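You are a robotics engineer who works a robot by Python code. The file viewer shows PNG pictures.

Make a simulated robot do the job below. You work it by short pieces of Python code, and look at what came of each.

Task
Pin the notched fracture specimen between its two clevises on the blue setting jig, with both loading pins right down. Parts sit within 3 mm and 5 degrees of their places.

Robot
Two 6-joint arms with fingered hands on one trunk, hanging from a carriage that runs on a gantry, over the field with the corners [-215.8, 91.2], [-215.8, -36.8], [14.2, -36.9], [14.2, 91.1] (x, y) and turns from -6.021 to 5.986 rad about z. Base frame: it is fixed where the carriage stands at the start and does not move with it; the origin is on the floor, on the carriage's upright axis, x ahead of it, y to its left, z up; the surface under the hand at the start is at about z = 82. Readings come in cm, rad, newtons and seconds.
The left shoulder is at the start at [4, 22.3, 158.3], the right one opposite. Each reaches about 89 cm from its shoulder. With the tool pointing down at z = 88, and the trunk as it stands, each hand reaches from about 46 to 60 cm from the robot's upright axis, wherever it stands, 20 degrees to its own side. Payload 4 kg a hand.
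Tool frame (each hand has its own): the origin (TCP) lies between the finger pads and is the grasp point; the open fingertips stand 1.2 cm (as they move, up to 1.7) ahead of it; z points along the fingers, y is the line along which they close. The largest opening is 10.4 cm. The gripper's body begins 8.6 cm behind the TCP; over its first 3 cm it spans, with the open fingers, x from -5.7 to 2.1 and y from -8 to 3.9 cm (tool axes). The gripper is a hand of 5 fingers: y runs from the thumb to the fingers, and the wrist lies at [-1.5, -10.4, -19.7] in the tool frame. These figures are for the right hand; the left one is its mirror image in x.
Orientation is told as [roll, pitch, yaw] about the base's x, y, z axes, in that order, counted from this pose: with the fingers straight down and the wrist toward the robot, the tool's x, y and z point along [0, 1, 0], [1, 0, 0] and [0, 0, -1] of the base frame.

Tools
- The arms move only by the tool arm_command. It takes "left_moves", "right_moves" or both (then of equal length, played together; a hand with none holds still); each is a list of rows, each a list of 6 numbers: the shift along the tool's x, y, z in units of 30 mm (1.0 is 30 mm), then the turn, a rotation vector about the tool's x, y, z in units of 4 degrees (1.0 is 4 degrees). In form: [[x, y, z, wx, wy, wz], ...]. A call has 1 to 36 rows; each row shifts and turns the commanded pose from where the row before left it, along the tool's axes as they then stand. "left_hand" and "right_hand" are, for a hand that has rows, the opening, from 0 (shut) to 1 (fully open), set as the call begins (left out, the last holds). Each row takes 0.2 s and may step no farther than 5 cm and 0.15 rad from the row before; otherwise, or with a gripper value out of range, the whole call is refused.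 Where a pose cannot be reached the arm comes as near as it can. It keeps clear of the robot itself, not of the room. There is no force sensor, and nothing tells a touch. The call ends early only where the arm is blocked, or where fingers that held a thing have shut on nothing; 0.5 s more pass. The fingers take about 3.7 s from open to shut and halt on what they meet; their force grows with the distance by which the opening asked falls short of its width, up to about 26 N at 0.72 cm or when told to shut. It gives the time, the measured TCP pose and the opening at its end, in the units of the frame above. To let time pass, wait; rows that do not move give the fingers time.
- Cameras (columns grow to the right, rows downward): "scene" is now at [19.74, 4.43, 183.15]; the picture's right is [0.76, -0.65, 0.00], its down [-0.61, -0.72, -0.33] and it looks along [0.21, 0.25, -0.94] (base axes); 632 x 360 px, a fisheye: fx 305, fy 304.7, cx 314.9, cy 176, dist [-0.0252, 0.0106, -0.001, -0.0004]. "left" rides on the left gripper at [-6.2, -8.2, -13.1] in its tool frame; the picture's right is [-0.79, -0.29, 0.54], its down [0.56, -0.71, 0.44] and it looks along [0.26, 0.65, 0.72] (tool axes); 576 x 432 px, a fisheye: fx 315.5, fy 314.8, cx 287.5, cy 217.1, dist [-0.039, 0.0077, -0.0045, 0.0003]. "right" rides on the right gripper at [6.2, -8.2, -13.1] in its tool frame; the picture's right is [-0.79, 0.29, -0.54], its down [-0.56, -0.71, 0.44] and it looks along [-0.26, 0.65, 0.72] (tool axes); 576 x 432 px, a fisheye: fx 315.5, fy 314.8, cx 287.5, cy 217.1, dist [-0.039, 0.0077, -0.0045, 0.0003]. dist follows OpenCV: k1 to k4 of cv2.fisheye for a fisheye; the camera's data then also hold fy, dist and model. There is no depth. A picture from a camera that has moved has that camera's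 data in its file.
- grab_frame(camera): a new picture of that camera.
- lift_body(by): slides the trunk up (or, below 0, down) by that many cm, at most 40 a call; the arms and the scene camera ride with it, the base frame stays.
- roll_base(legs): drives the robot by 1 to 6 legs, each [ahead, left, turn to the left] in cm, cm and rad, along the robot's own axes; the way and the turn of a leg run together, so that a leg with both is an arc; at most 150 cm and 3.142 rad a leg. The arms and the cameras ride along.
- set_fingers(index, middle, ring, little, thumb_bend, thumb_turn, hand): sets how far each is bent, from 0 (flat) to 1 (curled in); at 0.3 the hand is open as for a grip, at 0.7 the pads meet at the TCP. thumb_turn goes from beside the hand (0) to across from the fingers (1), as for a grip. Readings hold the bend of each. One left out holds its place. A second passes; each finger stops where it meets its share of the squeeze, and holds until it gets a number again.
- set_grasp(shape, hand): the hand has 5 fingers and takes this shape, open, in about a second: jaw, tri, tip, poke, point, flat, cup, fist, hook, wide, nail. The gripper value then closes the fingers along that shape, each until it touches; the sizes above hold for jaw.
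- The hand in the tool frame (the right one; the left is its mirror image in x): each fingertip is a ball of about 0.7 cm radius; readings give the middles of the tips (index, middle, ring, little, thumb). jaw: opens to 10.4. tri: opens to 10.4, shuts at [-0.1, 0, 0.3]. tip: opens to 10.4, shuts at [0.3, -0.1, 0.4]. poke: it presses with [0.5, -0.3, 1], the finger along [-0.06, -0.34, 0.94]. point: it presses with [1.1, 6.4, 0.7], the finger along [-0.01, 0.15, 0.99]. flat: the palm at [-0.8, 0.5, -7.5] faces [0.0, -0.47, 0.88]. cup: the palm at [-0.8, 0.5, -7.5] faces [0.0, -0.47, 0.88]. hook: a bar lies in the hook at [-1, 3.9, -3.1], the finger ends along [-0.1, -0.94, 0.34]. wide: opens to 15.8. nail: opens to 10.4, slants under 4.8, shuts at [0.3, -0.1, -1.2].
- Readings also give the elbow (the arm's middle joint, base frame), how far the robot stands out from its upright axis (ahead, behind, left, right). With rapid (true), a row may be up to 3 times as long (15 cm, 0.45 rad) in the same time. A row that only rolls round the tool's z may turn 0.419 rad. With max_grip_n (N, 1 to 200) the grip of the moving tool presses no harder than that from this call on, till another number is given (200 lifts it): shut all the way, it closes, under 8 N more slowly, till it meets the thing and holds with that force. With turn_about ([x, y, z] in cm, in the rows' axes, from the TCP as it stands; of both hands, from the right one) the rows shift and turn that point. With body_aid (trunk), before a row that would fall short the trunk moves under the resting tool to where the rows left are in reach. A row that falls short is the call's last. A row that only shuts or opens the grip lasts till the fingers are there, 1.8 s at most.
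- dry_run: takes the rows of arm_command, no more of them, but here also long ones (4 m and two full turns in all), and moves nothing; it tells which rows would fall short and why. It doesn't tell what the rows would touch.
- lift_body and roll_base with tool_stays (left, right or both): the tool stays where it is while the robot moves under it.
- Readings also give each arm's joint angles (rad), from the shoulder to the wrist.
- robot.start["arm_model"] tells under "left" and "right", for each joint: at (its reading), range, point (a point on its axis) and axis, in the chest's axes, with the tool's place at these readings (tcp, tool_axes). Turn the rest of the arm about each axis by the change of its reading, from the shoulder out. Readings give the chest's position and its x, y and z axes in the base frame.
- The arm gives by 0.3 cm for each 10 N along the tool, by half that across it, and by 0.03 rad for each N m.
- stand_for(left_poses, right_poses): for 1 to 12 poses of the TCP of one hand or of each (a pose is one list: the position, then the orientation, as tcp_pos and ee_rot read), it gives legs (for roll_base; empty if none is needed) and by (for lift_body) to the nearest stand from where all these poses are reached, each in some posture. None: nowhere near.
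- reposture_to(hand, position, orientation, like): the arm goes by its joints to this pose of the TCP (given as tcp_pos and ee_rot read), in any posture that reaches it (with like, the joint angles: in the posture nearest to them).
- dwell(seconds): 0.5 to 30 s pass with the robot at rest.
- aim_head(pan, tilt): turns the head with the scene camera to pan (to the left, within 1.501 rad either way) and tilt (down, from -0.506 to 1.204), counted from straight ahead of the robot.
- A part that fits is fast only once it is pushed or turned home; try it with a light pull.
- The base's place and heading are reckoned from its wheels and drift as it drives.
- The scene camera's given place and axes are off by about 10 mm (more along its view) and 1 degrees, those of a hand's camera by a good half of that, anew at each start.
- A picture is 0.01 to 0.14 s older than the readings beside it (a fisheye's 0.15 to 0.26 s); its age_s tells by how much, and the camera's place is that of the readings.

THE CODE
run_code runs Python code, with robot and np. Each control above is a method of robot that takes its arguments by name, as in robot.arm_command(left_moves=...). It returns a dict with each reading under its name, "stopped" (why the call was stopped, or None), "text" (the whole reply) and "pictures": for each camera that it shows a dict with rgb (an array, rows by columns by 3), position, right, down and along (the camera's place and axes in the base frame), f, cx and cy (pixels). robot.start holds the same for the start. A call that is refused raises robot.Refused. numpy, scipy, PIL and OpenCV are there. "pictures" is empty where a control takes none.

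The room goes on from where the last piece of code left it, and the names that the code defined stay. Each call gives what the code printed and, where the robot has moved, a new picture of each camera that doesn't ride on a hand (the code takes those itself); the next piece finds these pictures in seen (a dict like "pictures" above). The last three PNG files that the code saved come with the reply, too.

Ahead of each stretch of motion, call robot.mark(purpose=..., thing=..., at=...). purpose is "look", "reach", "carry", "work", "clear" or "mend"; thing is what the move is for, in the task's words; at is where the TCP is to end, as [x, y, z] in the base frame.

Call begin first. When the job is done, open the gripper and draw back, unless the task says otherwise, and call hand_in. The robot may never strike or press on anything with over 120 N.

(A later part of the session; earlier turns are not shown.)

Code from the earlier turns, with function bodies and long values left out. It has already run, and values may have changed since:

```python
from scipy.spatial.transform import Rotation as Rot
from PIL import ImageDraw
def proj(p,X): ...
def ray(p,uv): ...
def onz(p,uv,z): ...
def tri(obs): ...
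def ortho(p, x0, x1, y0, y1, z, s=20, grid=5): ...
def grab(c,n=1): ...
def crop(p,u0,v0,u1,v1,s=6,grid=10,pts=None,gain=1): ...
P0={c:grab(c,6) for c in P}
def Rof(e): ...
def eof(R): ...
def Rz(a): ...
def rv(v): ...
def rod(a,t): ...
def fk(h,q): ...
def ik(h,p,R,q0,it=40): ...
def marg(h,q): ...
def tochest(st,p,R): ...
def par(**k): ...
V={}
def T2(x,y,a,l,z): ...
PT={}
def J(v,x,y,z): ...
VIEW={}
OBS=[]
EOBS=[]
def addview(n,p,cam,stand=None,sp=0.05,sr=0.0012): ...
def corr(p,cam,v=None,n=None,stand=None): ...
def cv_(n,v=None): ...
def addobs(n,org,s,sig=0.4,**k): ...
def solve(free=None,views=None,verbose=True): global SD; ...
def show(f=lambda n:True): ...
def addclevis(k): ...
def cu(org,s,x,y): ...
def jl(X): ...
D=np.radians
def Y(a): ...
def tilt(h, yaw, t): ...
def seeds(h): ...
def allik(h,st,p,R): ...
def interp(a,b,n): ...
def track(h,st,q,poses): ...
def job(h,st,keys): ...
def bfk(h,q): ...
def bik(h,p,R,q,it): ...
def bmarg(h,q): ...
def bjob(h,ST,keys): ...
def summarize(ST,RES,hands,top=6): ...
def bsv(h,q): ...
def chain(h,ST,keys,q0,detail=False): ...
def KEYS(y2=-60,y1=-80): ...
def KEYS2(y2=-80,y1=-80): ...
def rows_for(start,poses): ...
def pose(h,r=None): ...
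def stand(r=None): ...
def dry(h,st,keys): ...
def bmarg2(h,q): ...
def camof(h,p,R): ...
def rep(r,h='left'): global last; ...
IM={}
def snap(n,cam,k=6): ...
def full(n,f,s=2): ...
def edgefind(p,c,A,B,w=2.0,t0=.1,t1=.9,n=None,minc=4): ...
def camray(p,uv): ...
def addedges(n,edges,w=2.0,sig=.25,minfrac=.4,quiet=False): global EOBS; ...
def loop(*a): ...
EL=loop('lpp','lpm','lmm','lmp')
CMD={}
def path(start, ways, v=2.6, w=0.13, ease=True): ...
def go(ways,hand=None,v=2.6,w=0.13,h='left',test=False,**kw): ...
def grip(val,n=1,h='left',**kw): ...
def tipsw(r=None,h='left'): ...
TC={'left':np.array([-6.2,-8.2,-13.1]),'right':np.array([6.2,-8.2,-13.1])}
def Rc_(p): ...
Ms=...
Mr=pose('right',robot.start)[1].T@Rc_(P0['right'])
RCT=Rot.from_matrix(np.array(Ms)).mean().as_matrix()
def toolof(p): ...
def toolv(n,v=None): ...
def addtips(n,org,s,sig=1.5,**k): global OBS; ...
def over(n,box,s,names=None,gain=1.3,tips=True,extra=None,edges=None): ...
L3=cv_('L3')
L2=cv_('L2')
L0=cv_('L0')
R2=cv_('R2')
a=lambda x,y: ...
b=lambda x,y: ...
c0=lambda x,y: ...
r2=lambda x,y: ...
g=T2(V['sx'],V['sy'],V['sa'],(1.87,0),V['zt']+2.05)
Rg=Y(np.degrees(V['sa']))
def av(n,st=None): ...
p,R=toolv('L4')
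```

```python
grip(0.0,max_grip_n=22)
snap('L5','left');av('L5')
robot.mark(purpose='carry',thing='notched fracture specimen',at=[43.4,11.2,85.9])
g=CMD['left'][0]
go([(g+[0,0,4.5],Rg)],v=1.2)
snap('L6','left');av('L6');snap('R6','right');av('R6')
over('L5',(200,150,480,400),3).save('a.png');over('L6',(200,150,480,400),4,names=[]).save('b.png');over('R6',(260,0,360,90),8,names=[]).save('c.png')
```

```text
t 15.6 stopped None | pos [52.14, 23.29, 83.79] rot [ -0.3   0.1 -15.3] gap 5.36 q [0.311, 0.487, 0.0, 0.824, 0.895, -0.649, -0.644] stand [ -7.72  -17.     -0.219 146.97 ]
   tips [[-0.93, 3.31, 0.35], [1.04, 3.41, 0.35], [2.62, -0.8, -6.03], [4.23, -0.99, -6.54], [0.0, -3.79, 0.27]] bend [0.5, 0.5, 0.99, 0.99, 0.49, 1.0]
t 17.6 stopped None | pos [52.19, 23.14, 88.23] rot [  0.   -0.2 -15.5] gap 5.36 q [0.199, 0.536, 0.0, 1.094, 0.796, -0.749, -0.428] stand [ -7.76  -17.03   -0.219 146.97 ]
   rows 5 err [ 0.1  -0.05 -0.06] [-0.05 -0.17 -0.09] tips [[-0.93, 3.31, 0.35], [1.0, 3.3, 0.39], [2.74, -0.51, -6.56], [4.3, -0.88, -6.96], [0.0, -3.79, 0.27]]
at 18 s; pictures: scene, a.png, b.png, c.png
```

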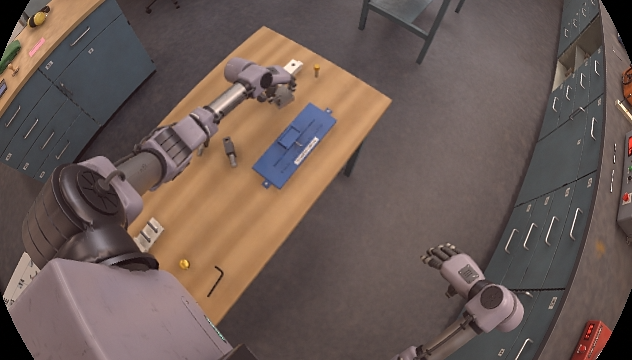

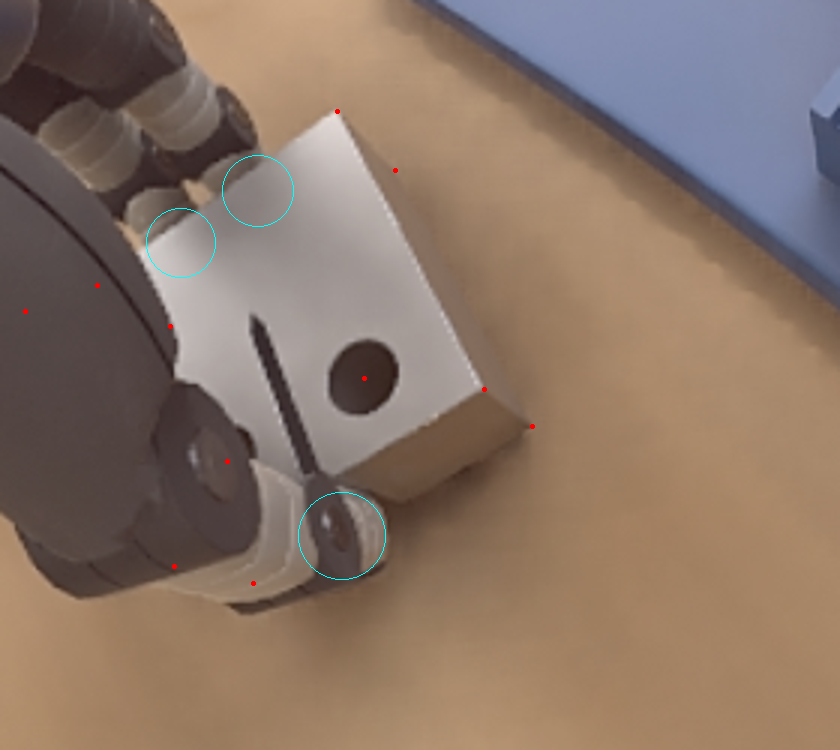

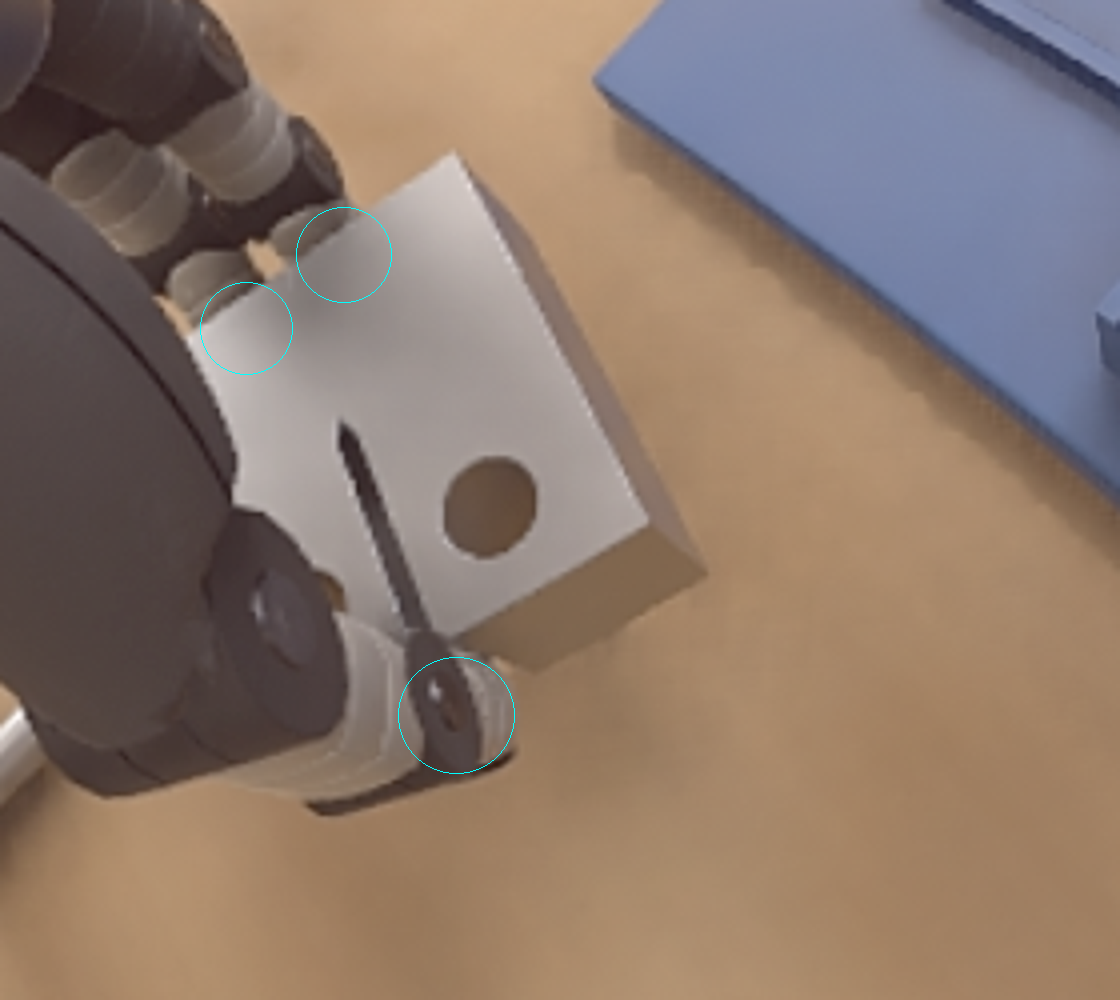

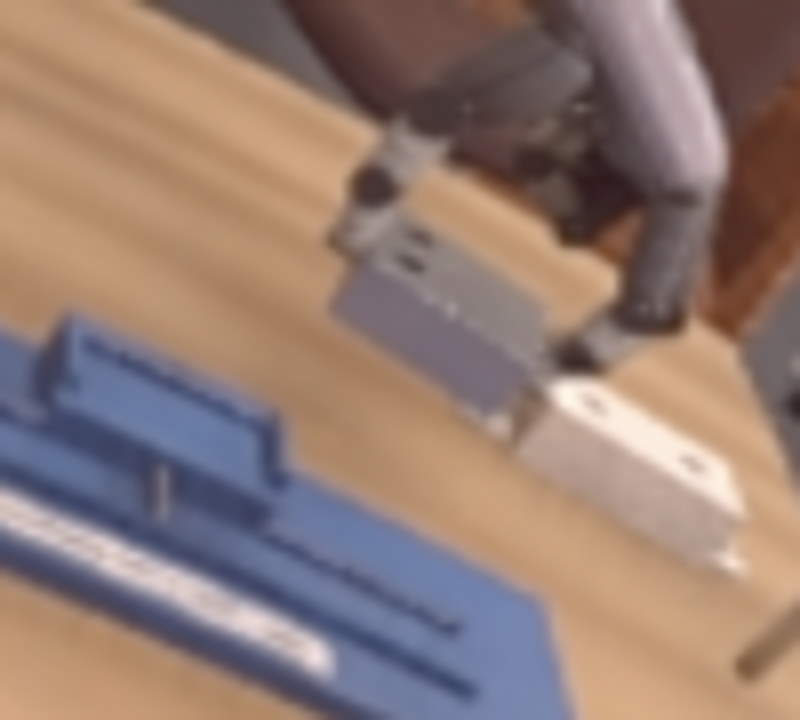

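```python
Rp=Y(90+np.degrees(V['ja']))
off=np.array([-0.22,-1.87,1.98])
gp=J(V,0,0,3.5)-Rp@off
go([(gp+[0,0,1.3],Rp),(gp,Rp)],w=.11)
snap('L7','left');av('L7');snap('R7','right');av('R7');snap('S7','scene');av('S7')
over('L7',(176,100,576,432),3,names=[k for k in PT if k[0] in 'jl']).save('a.png');over('R7',(230,10,330,100),9,names=[]).save('b.png');full('L7','c.png')
```

```text
t 21.8 stopped None | pos [43.26, 11.31, 87.14] rot [ 0.2  0.3 90.1] gap 5.12 q [0.22, 0.017, 0.0, 1.098, -0.609, -1.494, 1.887] stand [ -7.76  -17.01   -0.219 146.97 ]
   rows 19 err [ 0.1   0.09 -0.07] [-0.29  0.17  0.33] tips [[-0.93, 3.31, 0.35], [1.0, 3.3, 0.39], [2.65, -0.41, -6.6], [4.32, -0.72, -7.07], [0.0, -3.79, 0.27]]
at 22 s; pictures: scene, a.png, b.png, c.png
```

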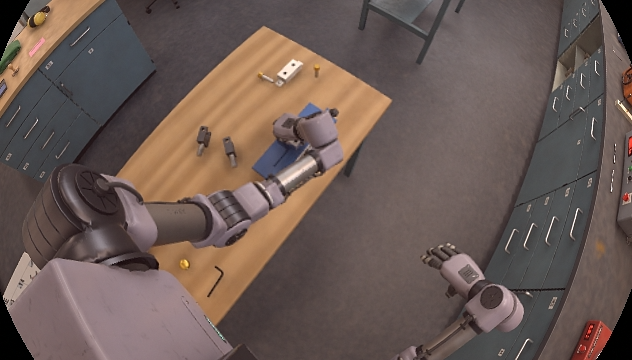

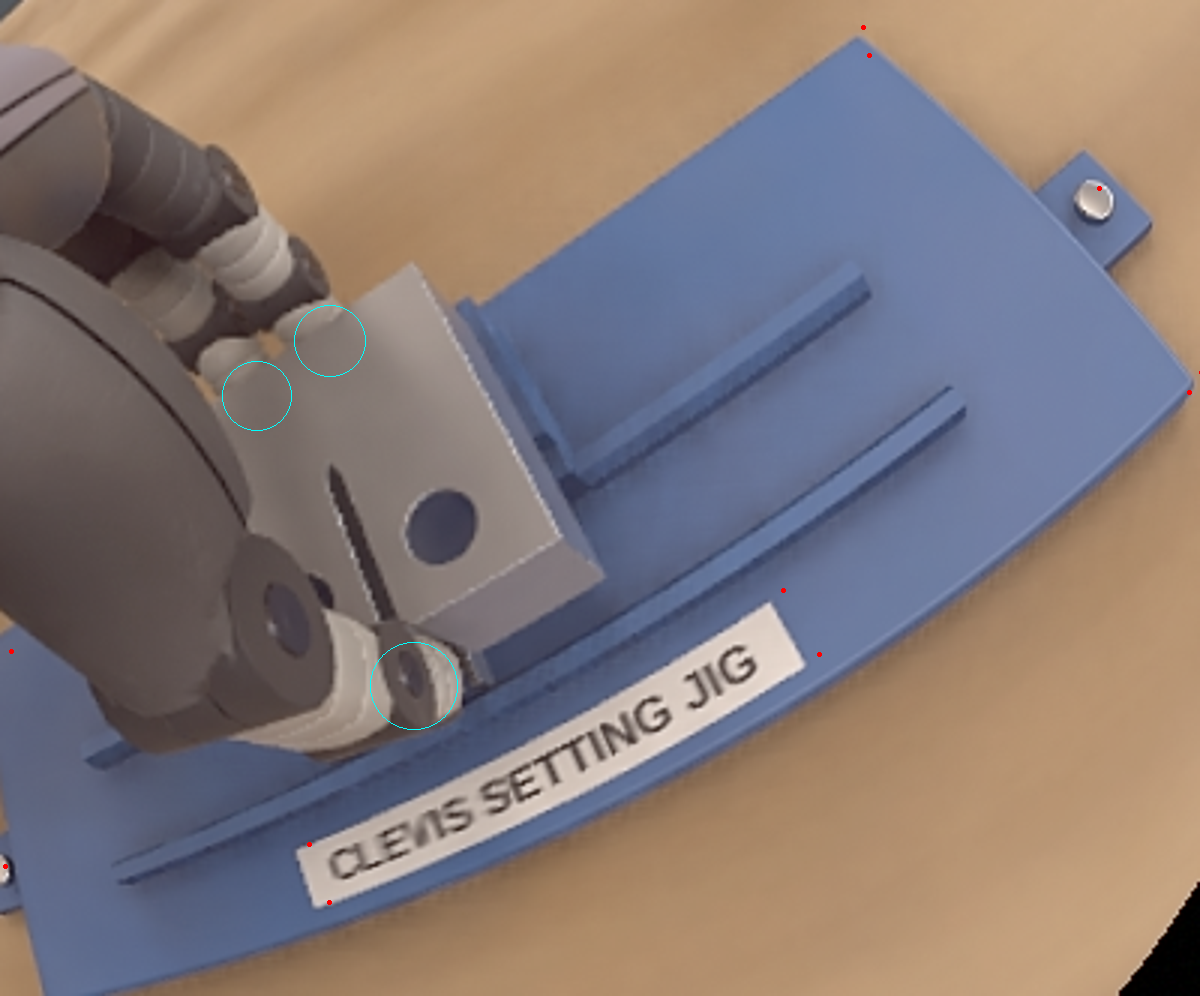

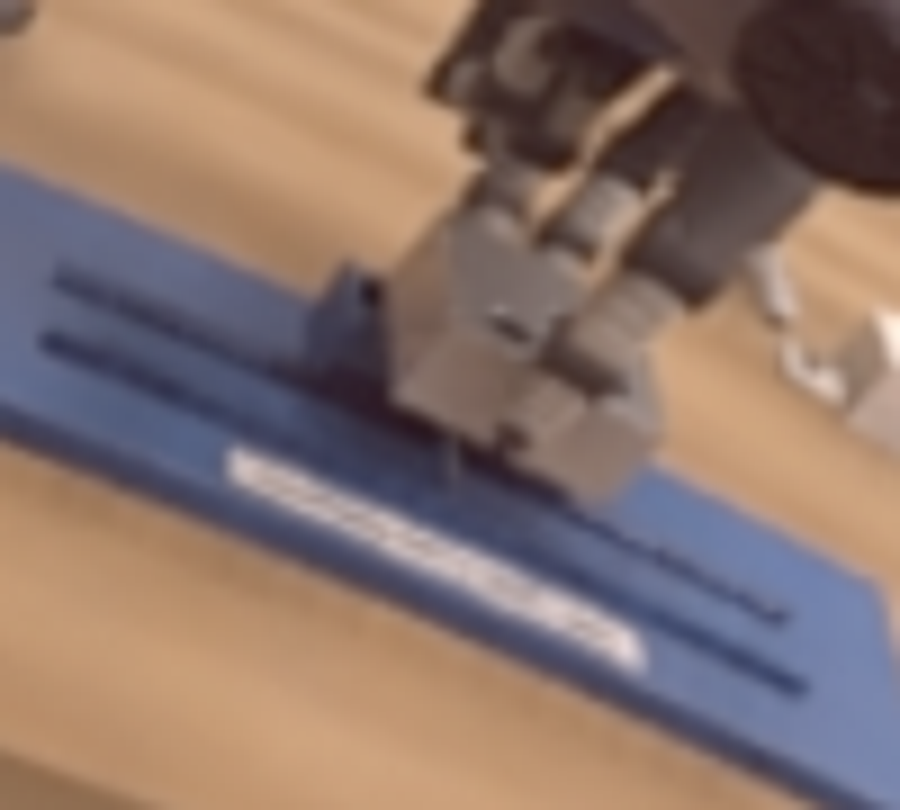

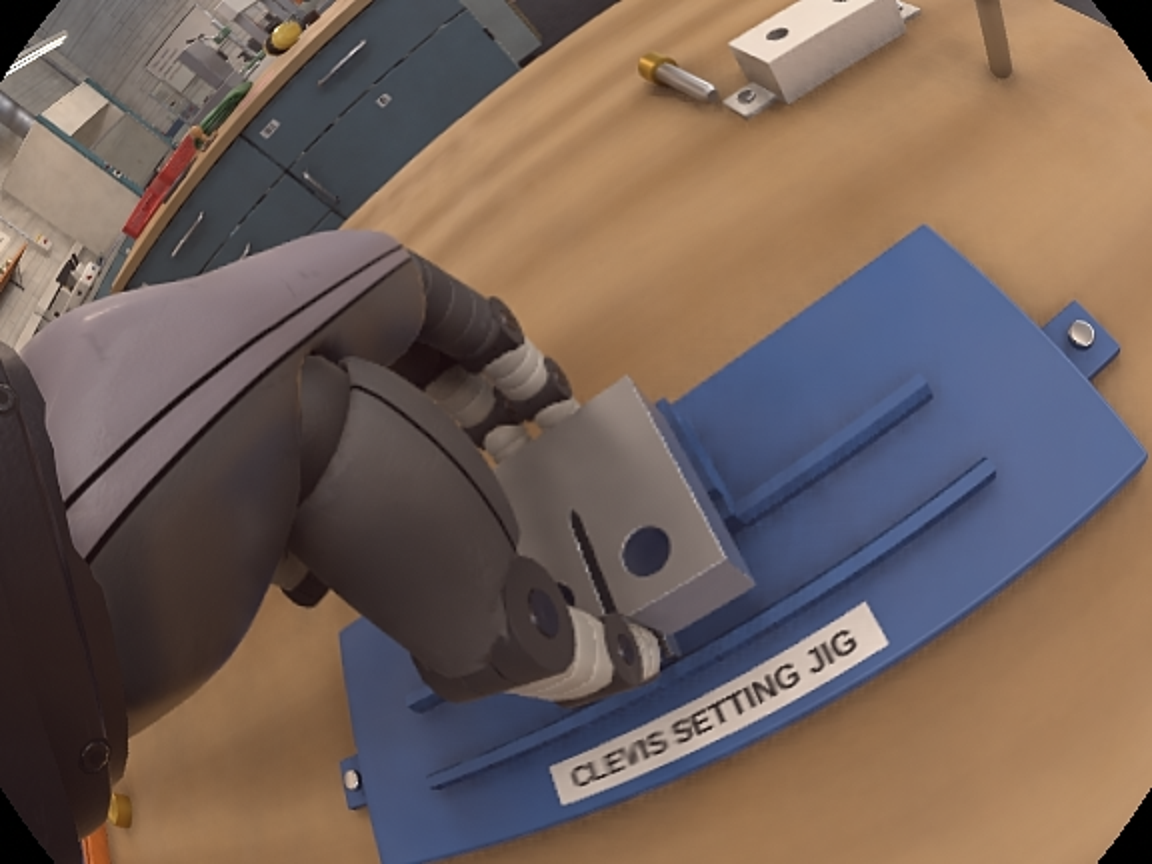

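```python
def specpts():
    d={}
    for nx,sx in (('p',1),('m',-1)):
        d['h'+nx]=lambda v,sx=sx:(0,sx*v['sd'],v['sh'])
        for t,k in (('',1),('0',0)):
            d['B'+nx+t]=lambda v,sx=sx,k=k:(v['sB'],sx*v['sW'],k*v['sh']);d['F'+nx+t]=lambda v,sx=sx,k=k:(-v['sF'],sx*v['sW'],k*v['sh'])
    return d
BODY={}
def bpose(k,v=None):
    v=v or V; return np.array([v[k+'.x'],v[k+'.y'],v[k+'.z']]),rv([v[k+'.a'],v[k+'.b'],v[k+'.c']])@BODY[k]
def addbody(k,pts,p,R,sp=.5,sr=.05):
    BODY[k]=R;sp=np.broadcast_to(sp,3);sr=np.broadcast_to(sr,3)
    for i in range(3):
        V.pop(k+'.'+'xyz'[i],0);V.pop(k+'.'+'abc'[i],0);par(**{k+'.'+'xyz'[i]:(p[i],sp[i]),k+'.'+'abc'[i]:(0,sr[i])})
    for nm,f in pts.items(): PT[k+nm]=lambda v,f=f:(lambda pr:pr[0]+pr[1]@np.array(f(v)))(bpose(k,v))
def binfo(k): 
    p,R=bpose(k);print(k,'in jig',jl(p),'rpy',np.degrees(Rot.from_matrix(Rz(-V['ja'])@R).as_euler('xyz')).round(2))
addbody('h7',specpts(),J(V,0,0,3.5),Rz(np.pi/2),.5,.02)
addobs('L7',(176,100),3,h7Bm=(413,262),h7Fm=(560,537),h7Fm0=(605,577),h7hm=(441.5,526.5,.25),jpp=(859,35),jpm=(1194,379,.6),lpp=(771,602),lpm=(806,665),lmm=(314,908),lmp=(295,850),jsp=(1094,200))
addobs('L7',(0,0),2,sig=.7,bhm=(777,34),bmm=(772,69),bmm0=(789,102),p1b=(1002,72,1))
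solve(verbose=False)
addedges('L7',EL+[('jpp','jpm'),('jpm','jmm',.05,.85),('jmp','jpp',.65,.95),('h7Bm','h7Fm'),('h7Fm','h7Fp',.05,.4),('h7Fm0','h7Fp0',.05,.4),('h7Bm','h7Bp',.03,.25),('h7Bm0','h7Fm0')])
addedges('R7',[('jpp','jpm'),('jmp','jpp',.05,.3),('jmm0','jpm0'),('h7Fm0','h7Fp0'),('h7Fm','h7Fm0'),('h7Fp0','h7Bp0')],sig=.4)
solve();show(lambda n:n[:4] in('left',) or n[0] in 'zjl');binfo('h7')
print(toolv('L7')[0],CMD['left'][0])
over('L7',(280,170,520,350),6,names=[k for k in PT if k[:2] in ('h7',)],edges=[(J(V,3.27,2,2.92),J(V,3.27,5.66,2.92)),(J(V,3.62,2,2.9),J(V,3.62,5.66,2.9)),(J(V,3.6,1.28,.93),J(V,10.5,1.28,.93)),(J(V,3.6,1.49,1.68),J(V,10.5,1.49,1.68)),(J(V,3.6,-1.49,1.68),J(V,10.5,-1.49,1.68))],tips=False,gain=1.6).save('a.png')
```

```text
L7 lpp-lpm:[0.4 0.3] lpm-lmm:[-0.1 -0.3] lmm-lmp:[0.1 0. ] lmp-lpp:[0.2 0.1] jpp-jpm:[-0.3 -0.5] jpm-jmm:[ 0.2 -0. ] jmp-jpp:[0.3 0.1] h7Bm-h7Fm:[-0.4 -0.8] h7Fm-h7Fp:[-0.8 -0.7] h7Fm0-h7Fp0:[-0.8 -0.8] h7Bm-h7Bp:[0.3 0.5] h7Bm0-h7Fm0:[ 0.1 -0.1]
R7 jpp-jpm:[ 0.2 -0.1] jmp-jpp:[0.2 0.2] jmm0-jpm0:[0.3 0.3] h7Fm0-h7Fp0:[-0.2  0.1] h7Fm-h7Fm0:[-0.6 -0.3] h7Fp0-h7Bp0:[0.7 0.4]
cost 167.6139333565932 420
big L7 h7Fm [1.  0.4]
big L7 bmm [-1.4 -2.8]
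left_t0=-0.156±0.043; left_r0=-0.006±0.002; left_t1=0.797±0.052; left_r1=0.004±0.002; left_t2=-0.225±0.085; left_r2=0.009±0.002; zt=81.867±0.105; jx=43.288±0.063; jy=9.284±0.065; ja=-0.003±0.003; jL=14.912±0.035; jyp=6.944±0.027; jym=4.440±0.023; jh=1.039±0.040; js=16.173±0.046; jsh=0.674±0.058; lL=5.513±0.015; lyp=-2.588±0.022; lym=-3.999±0.024; lz=0.026±0.022
h7 in jig [0.37 0.02 3.32] rpy [ 2.09  0.2  90.58]
[43.3854288  11.29079185 87.05908454] [43.15926887 11.22428524 87.21140114]
at 22 s; pictures: a.png
```

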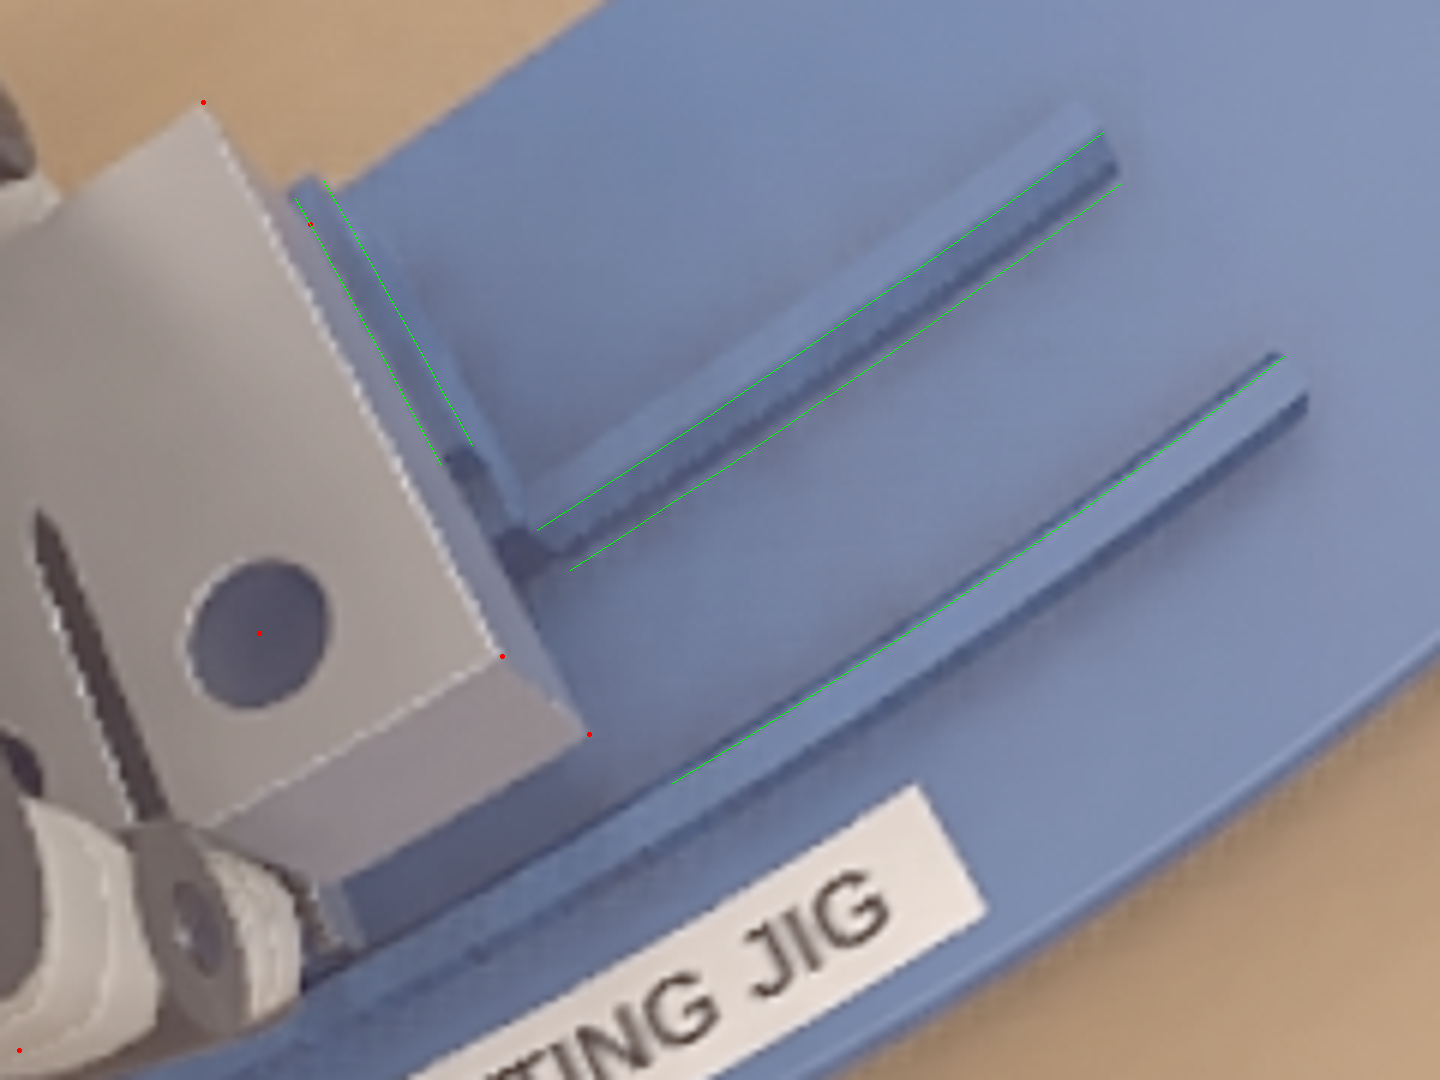

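```python
OBS=[o for o in OBS if (o[0],o[1])!=('L7','bmm')]
p,R=CMD['left'];R2_=rv([0,D(-1.0),D(-.5)])@R;p2=p+[-.37,0,-.15]
go([(p2,R2_),(p2+[0,0,-.9],R2_)],v=.35)
snap('L8','left');av('L8');snap('R8','right');av('R8')
def carrybody(new,old,pts,n0,n1,sp=.25,sr=.02):
    p0,R0_=toolv(n0);p1,R1=toolv(n1);p,R=bpose(old);T=R1@R0_.T;addbody(new,pts,p1+T@(p-p0),T@R,sp,sr)
def loc(n,edges,ws=(7,3,1.5)):
    for w in ws:
        addedges(n,edges,w=w,quiet=w!=ws[-1]);solve(lambda k:k.startswith(n+'_'),[n],False)
EJ90=EL+[('jpp','jpm'),('jpm','jmm',.05,.85),('jmp','jpp',.65,.95)]
loc('L8',EJ90)
carrybody('h8','h7',specpts(),'L7','L8')
def ESh(k): return [(k+'Bm',k+'Fm'),(k+'Fm',k+'Fp',.05,.4),(k+'Fm0',k+'Fp0',.05,.4),(k+'Bm',k+'Bp',.03,.25),(k+'Fm',k+'Fm0')]
addedges('L8',ESh('h8'),w=3)
addedges('R8',[('jpp','jpm'),('jmp','jpp',.05,.3),('jmm0','jpm0'),('h8Fm0','h8Fp0'),('h8Fm','h8Fm0')],sig=.4)
solve(lambda k:k[:3] in('L8_','R8_','h8.'),['L8','R8']);binfo('h8');print(toolv('L8')[0],CMD['left'][0])
over('L8',(280,170,520,350),6,names=[k for k in PT if k[:2] in ('h8',)],tips=False,gain=1.6).save('a.png');over('R8',(230,10,330,100),9,names=[]).save('b.png')
```

```text
t 23.1 stopped None | pos [43.1, 11.2, 86.46] rot [-1.1  0.2 89.3] gap 5.11 q [0.202, 0.014, 0.0, 1.093, -0.625, -1.452, 1.908] stand [ -7.69  -17.01   -0.219 146.98 ]
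   rows 5 err [ 0.31 -0.02  0.3 ] [-0.24 -0.14  0.03] tips [[-0.93, 3.31, 0.35], [1.0, 3.3, 0.32], [2.65, -0.41, -6.6], [4.32, -0.72, -7.07], [-0.07, -3.93, 0.3]]
L8 lpp-lpm:[0.1 0. ] lpm-lmm:[ 0.1 -0. ] lmm-lmp:[-0.1 -0.1] lmp-lpp:[-0.1 -0.1] jpp-jpm:[-0.  -0.2] jpm-jmm:[ 0.2 -0.1] jmp-jpp:[0.3 0.2]
L8 h8Bm-h8Fm:[2.5 2.7] h8Fm-h8Fp:[-2.2 -2.1] h8Fm0-h8Fp0:[-1.6 -1.8] h8Bm-h8Bp:[-1.7 -1.9] h8Fm-h8Fm0:[-2.1  1.1]
R8 jpp-jpm:[-0.7 -0.9] jmp-jpp:[-0.3 -0.3] jmm0-jpm0:[-0.3 -0.4] h8Fm0-h8Fp0:[-0.4 -0.7] h8Fm-h8Fm0:[-0.1 -0.3]
cost 74.7461780387233 34
h8 in jig [ 0.09 -0.01  2.45] rpy [-0.05 -0.1  90.76]
[43.14909779 11.3309962  86.33235085] [42.78926887 11.22428524 86.16140114]
at 23 s; pictures: scene, a.png, b.png
```

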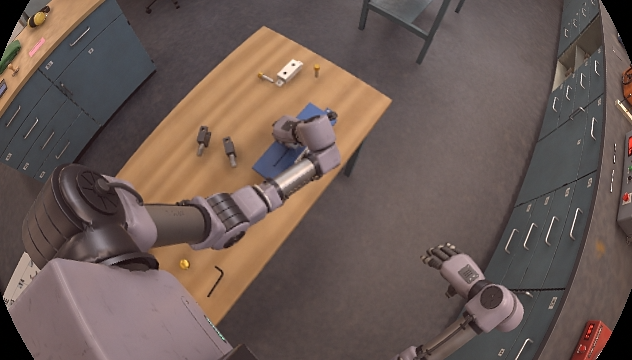

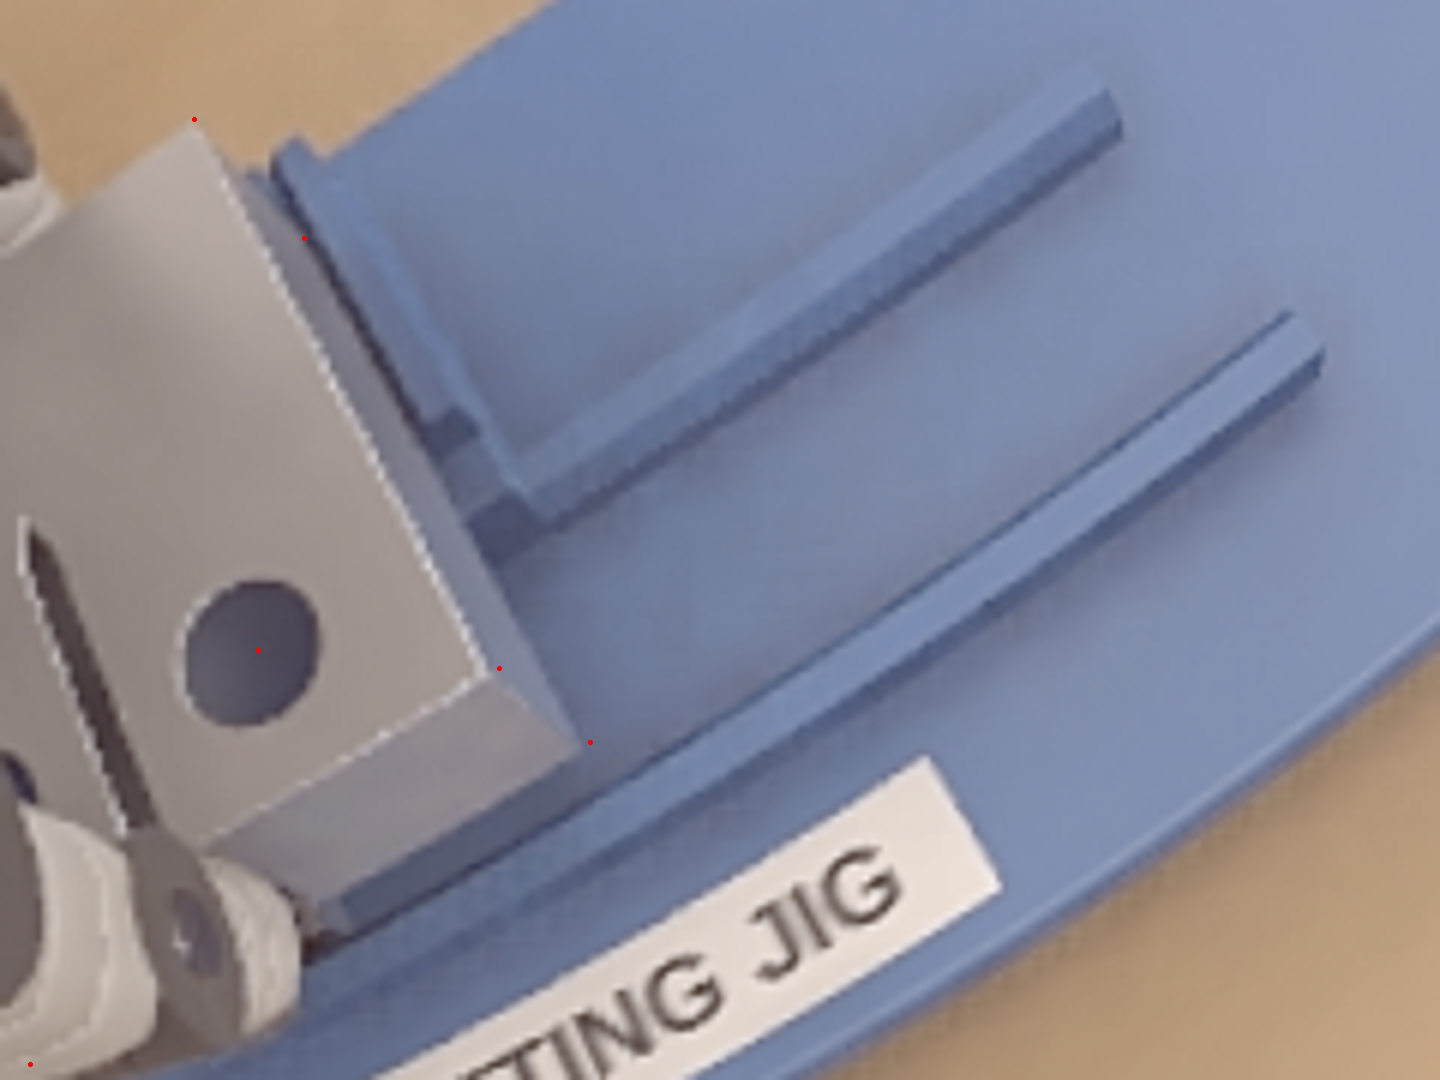

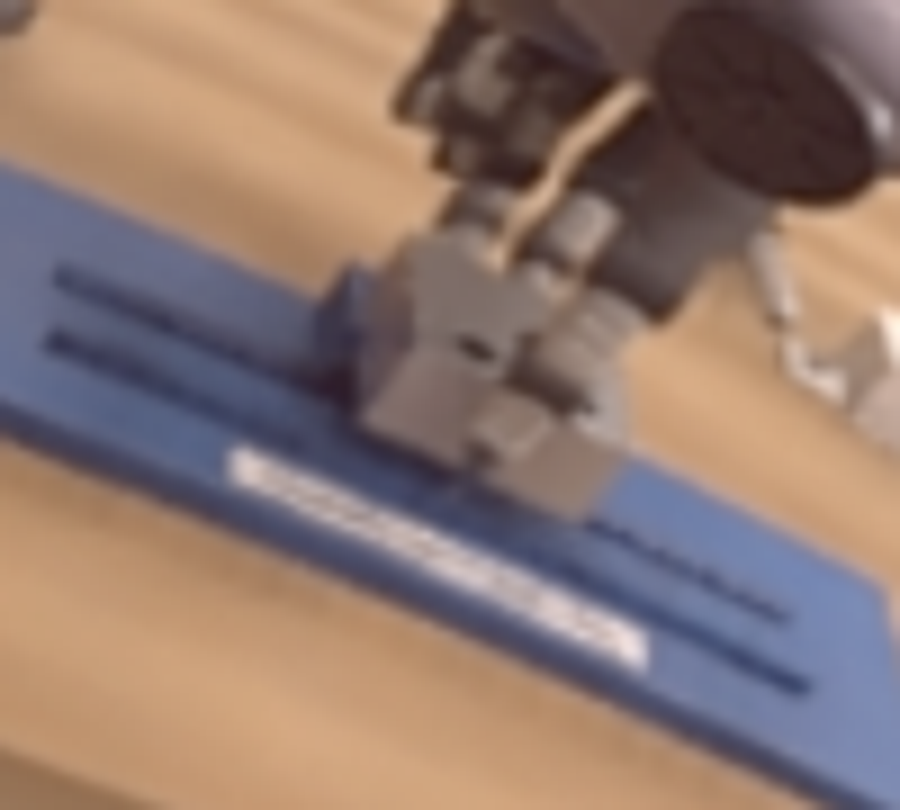

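```python
EOBS=[o for o in EOBS if not (o[0]=='L8' and o[1][:2]=='h8')]
addobs('L8',(280,170),6,h8Bm=(193,120),h8Fm=(490,676),h8Fm0=(580,748),h8hm=(250.5,653,.25))
solve(lambda k:k[:3] in('L8_','R8_','h8.'),['L8','R8']);binfo('h8')
for n,k in (('L7','h7'),('L8','h8')):
    p,R=toolv(n);print(R.T@(bpose(k)[0]-p),jl(p),jl(toolof(IM[n])[0]))
print(jl(PT['h8Bm0'](V)),jl(PT['h8Fm0'](V)))
L3=cv_('L3');L2=cv_('L2');L0=cv_('L0');R2=cv_('R2');L8=cv_('L8');L7=cv_('L7')
e8=lambda x,y:(L8,cu((280,170),6,x,y))
for nm,o in [('+x wall front top in',[a(638,551),b(345,458),c0(445,432),e8(428,422)]),('+x wall back top out',[a(405,812),b(160,632),c0(278,555),e8(298,136)]),
 ('back wall top in -x',[a(926,1196),b(458,930)]),('back wall top in +x',[a(475,800),b(192,622)]),('back wall top out +x',[a(443,838),e8(258,170)]),
 ('ped -x front top',[b(712,758),r2(603,408)]),('ped +x front top',[b(368,432),r2(835,503),e8(510,490)]),('rail+ top in',[a(180,268),b(110,205),e8(1105,90)]),('rail- top in',[a(303,114),b(235,72),e8(1297,315)])]:
    X,e=tri(o);print(nm,jl(X),e)
over('L8',(300,180,390,280),12,names=[],tips=False,gain=1.7).save('a.png')
```

```text
cost 10.11673351654991 32
h8 in jig [0.01 0.05 2.43] rpy [ 0.2  -0.42 90.  ]
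[-0.27519364 -1.9853338   1.88076762] [0.09 2.01 5.19] [-0.06  1.96  5.22]
[-0.12316243 -1.99596245  2.03837698] [-0.14  2.05  4.47] [-0.27  2.04  4.46]
[3.01 5.04 2.46] [ 3.01 -1.2   2.41]
+x wall front top in [3.25 2.   3.04] [array([-0.5, -0.3]), array([-0.2, -0.2]), array([0.1, 0.3]), array([-0.3,  0.5])]
+x wall back top out [3.53 5.65 2.99] [array([ 1.2, -0.4]), array([-1.5, -0.5]), array([0.1, 0.5]), array([0.1, 1.3])]
back wall top in -x [-3.09  5.3   3.1 ] [array([-0.1,  0.4]), array([ 0. , -0.2])]
back wall top in +x [3.09 5.16 2.97] [array([-0. , -0.3]), array([0. , 0.2])]
back wall top out +x [3.06 5.68 3.01] [array([0.4, 0.2]), array([ 0.3, -0.4])]
ped -x front top [-3.58  1.38  2.01] [array([0.4, 0.5]), array([0.3, 0.1])]
ped +x front top [3.55 1.41 2.4 ] [array([0.7, 0.1]), array([0.2, 0.2]), array([-0.8, -1.3])]
rail+ top in [10.44  1.49  1.77] [array([-0.2,  0.3]), array([ 0. , -0.3]), array([-0.3,  0.2])]
rail- top in [10.51 -1.49  1.73] [array([ 0.1, -0.1]), array([0.1, 0.2]), array([ 0.3, -0.5])]
at 23 s; pictures: a.png
```

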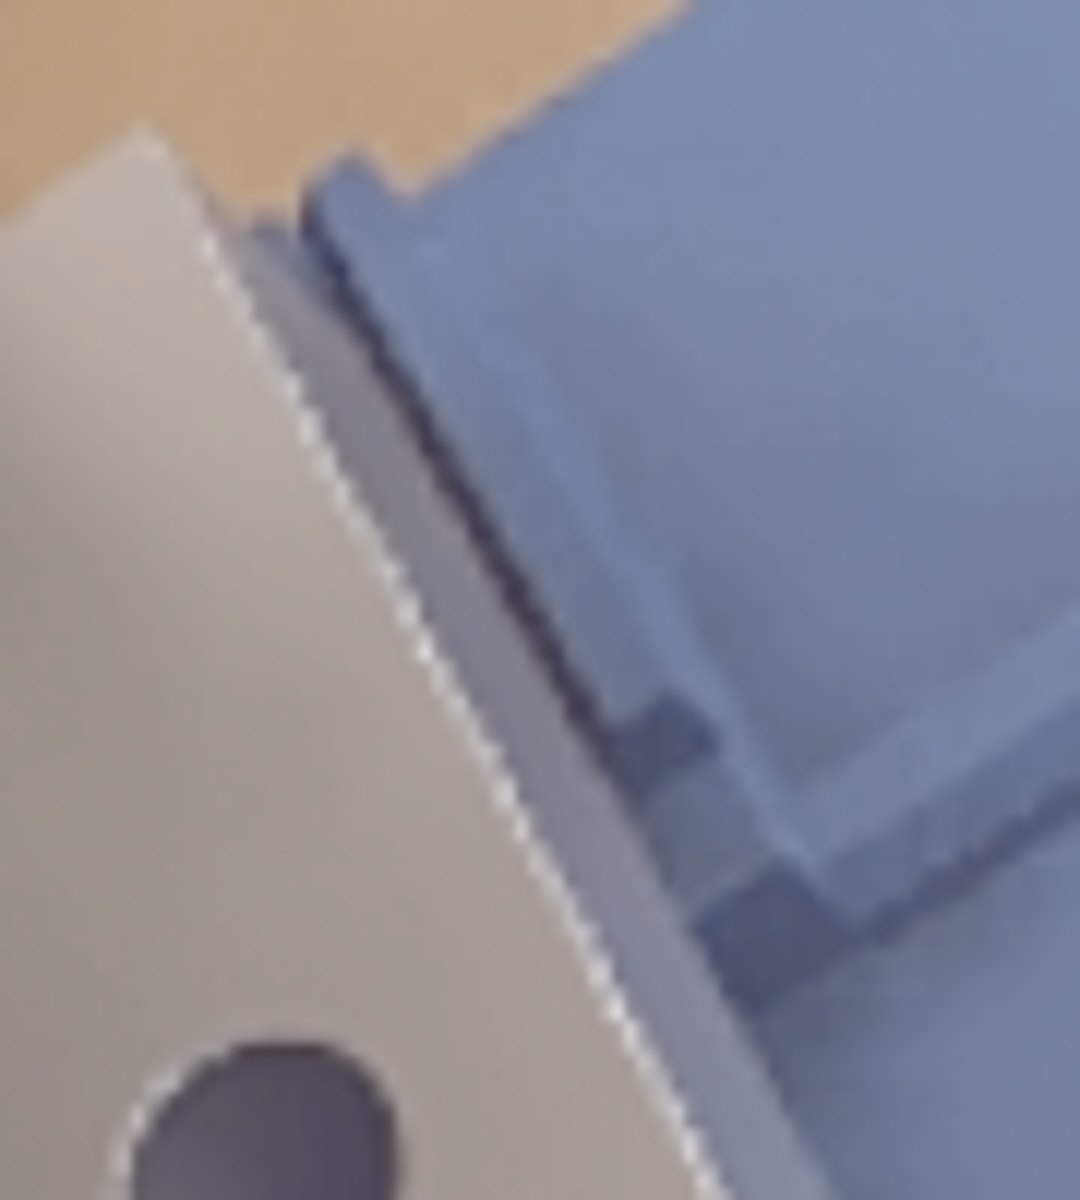

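```python
p,R=CMD['left']
robot.mark(purpose='clear',thing='notched fracture specimen',at=(p+[.2,0,3.5]).tolist())
grip(0.8)
go([(p+[.2,0,3.5],Y(90))],v=1.5)
snap('L9','left');av('L9');snap('R9','right');av('R9')
loc('L9',EJ90)
addbody('s9',specpts(),J(V,0,0,2.4),Rz(np.pi/2+V['ja']),.2,.015)
over('L9',(280,190,520,370),6,names=[k for k in PT if k[:2] in ('s9',) or k[0]=='l'],tips=True,gain=1.6).save('a.png');over('R9',(230,10,330,100),9,names=[]).save('b.png')
```

```text
t 25.4 stopped None | pos [42.85, 11.25, 86.08] rot [-1.   0.3 89.3] gap 8.13 q [0.201, 0.012, 0.0, 1.087, -0.623, -1.447, 1.911] stand [ -7.73  -17.     -0.219 146.97 ]
   tips [[-1.04, 4.74, 0.4], [0.99, 4.82, 0.42], [2.65, -0.71, -5.52], [4.12, -0.84, -6.26], [0.02, -4.87, 0.28]] bend [0.38, 0.38, 0.95, 0.96, 0.39, 0.98]
t 26.4 stopped None | pos [43.02, 11.32, 89.68] rot [ 0.2  0.1 90. ] gap 8.13 q [0.197, 0.016, 0.0, 1.208, -0.611, -1.566, 1.836] stand [ -7.72  -17.     -0.219 146.97 ]
   rows 3 err [0.03 0.1  0.02] [-0.06  0.23 -0.05] tips [[-1.04, 4.74, 0.4], [0.99, 4.82, 0.42], [2.65, -0.71, -5.52], [4.12, -0.84, -6.26], [0.02, -4.87, 0.28]]
L9 lpp-lpm:[-0.1 -0.2] lpm-lmm:[-0.   0.2] lmm-lmp:[-0.2 -0.3] lmp-lpp:[-0.2 -0.1] jpp-jpm:[ 0.1 -0. ] jpm-jmm:[0.1 0.1] jmp-jpp:[0.2 0.4]
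at 26 s; pictures: scene, a.png, b.png
```

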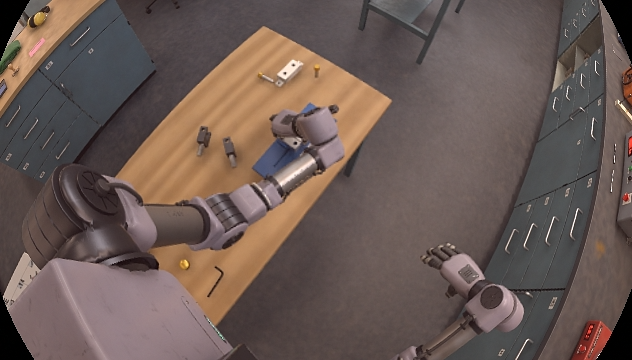

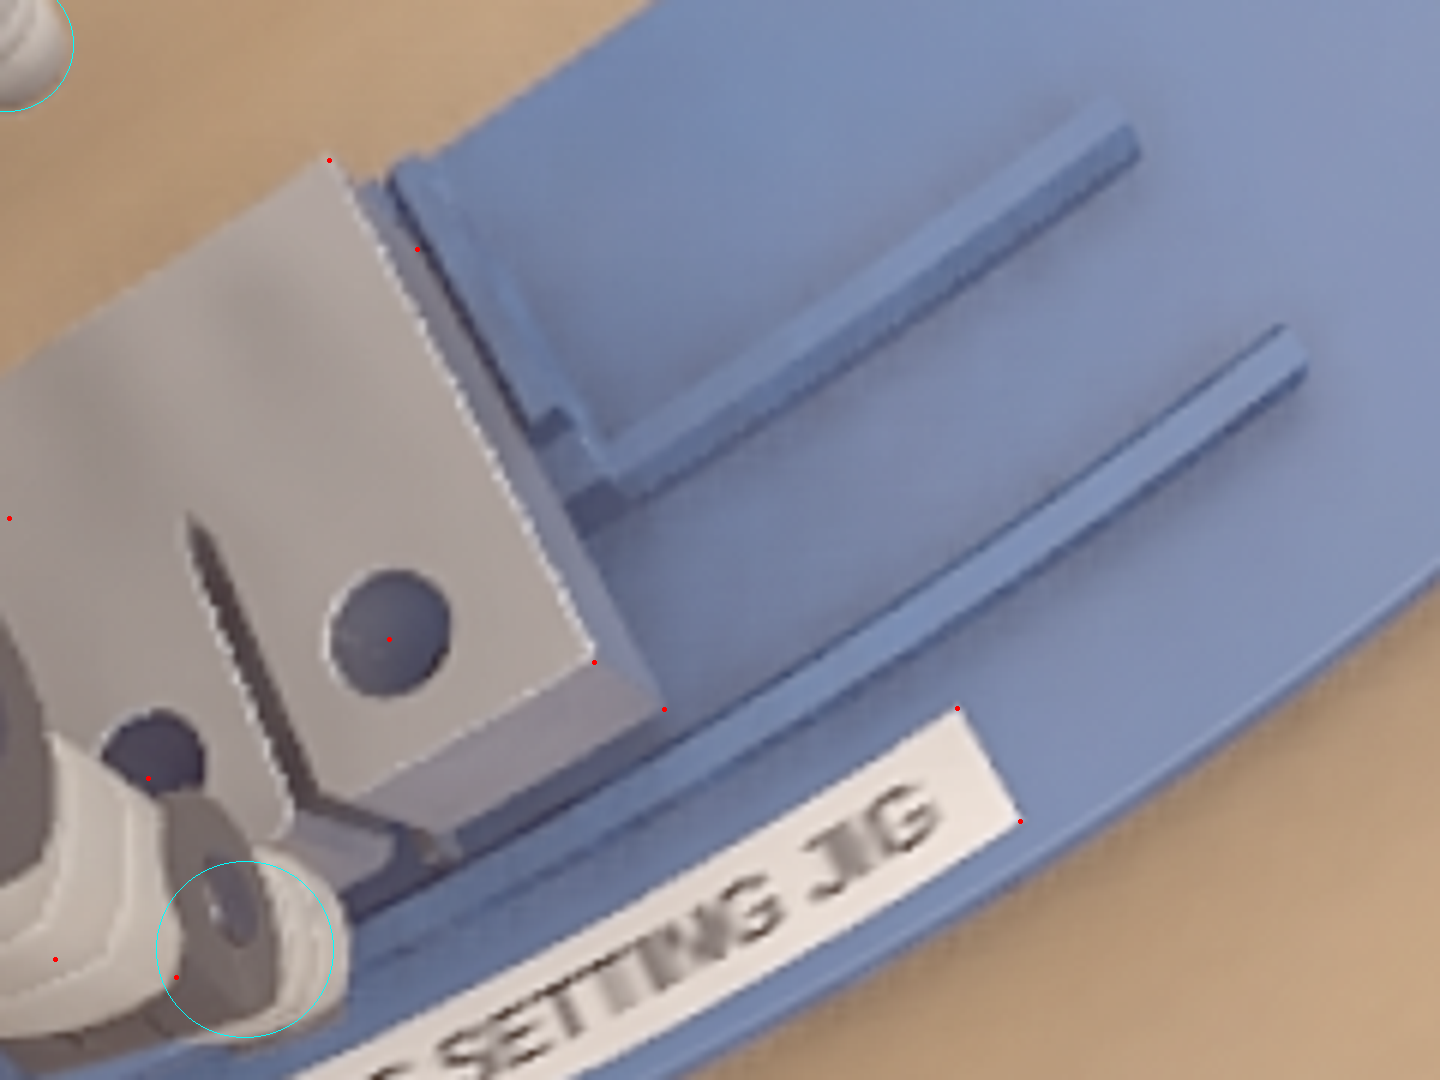

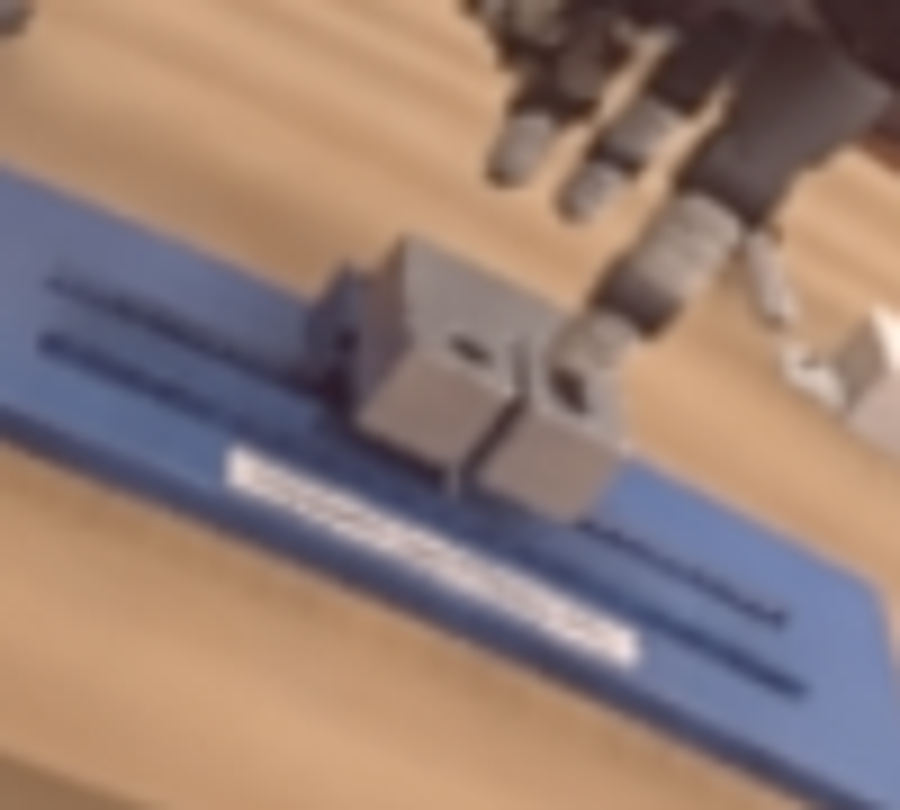

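```python
addobs('L9',(280,190),6,s9Bm=(327,151),s9Fm=(597,655),s9Fm0=(666,707),s9hm=(390,633,.25),s9hp=(150,770,.7))
addedges('R9',[('jpp','jpm'),('jmp','jpp',.05,.3),('jmm0','jpm0')],sig=.4)
addobs('R9',(230,10),9,sig=.6,s9Bp=(407,232),s9Fp0=(357,422),s9Fm0=(573,522),s9Fm=(628,447),s9hp=(468,350))
solve();binfo('s9');show(lambda n:n[:4] in('left',) or n[0] in 'zjc')
gB=T2(V['cBx'],V['cBy'],V['cBa'],(-2.95,0),89.3);RB=Y(np.degrees(V['cBa'])-90)
robot.mark(purpose='reach',thing='first clevis',at=[gB[0],gB[1],85.9])
go([(gB,RB)],test=True)
go([(gB,RB)],hand=0.52)
snap('L10','left');av('L10');snap('R10','right');av('R10');snap('S10','scene');av('S10')
over('L10',(176,100,576,432),3,names=[k for k in PT if k[:2] in ('cB','s9') or k[0] in 'jl'],gain=1.6).save('a.png')
```

```text
R9 jpp-jpm:[-0.  -0.4] jmp-jpp:[-0. -0.] jmm0-jpm0:[ 0.1 -0. ]
cost 179.7753454687291 490
big L7 h7Fm [1.  0.4]
s9 in jig [0.06 0.02 2.49] rpy [ 0.07 -0.03 90.02]
left_t0=-0.141±0.041; left_r0=-0.005±0.002; left_t1=0.800±0.048; left_r1=0.004±0.002; left_t2=-0.280±0.073; left_r2=0.008±0.002; zt=81.923±0.080; jx=43.231±0.047; jy=9.244±0.053; ja=-0.003±0.003; jL=14.904±0.033; jyp=6.930±0.026; jym=4.432±0.022; jh=1.043±0.035; js=16.162±0.044; jsh=0.680±0.055; cAx=27.592±0.101; cAy=36.588±0.103; cAa=0.515±0.008; cBx=29.475±0.077; cBy=27.018±0.101; cBa=0.979±0.010; cF=1.284±0.050; cB=4.238±0.054; cW=1.224±0.019; ch=4.671±0.190; cAz=0.000±0.000; cBz=0.000±0.000
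18 every row is in reach
left fingertips at the last pose, as now bent (base frame): [[31.3, 21.1, 88.9], [32.5, 22.7, 88.9], [28.7, 27.2, 94.7], [29.5, 28.6, 95.4], [23.8, 27.4, 88.9]]
t 30.4 stopped None | pos [27.98, 24.62, 89.29] rot [ -0.1   0.1 -34. ] gap 5.37 q [-0.745, 0.949, 0.0, 1.773, 1.157, -0.332, -0.456] stand [ -7.71  -16.99   -0.219 146.97 ]
   rows 18 err [ 0.15  0.05 -0.01] [-0.06  0.11 -0.05] tips [[-0.94, 3.38, 0.47], [0.89, 3.48, 0.41], [2.65, -0.71, -5.52], [4.12, -0.84, -6.26], [-0.01, -3.53, 0.31]]
at 30 s; pictures: scene, a.png
```

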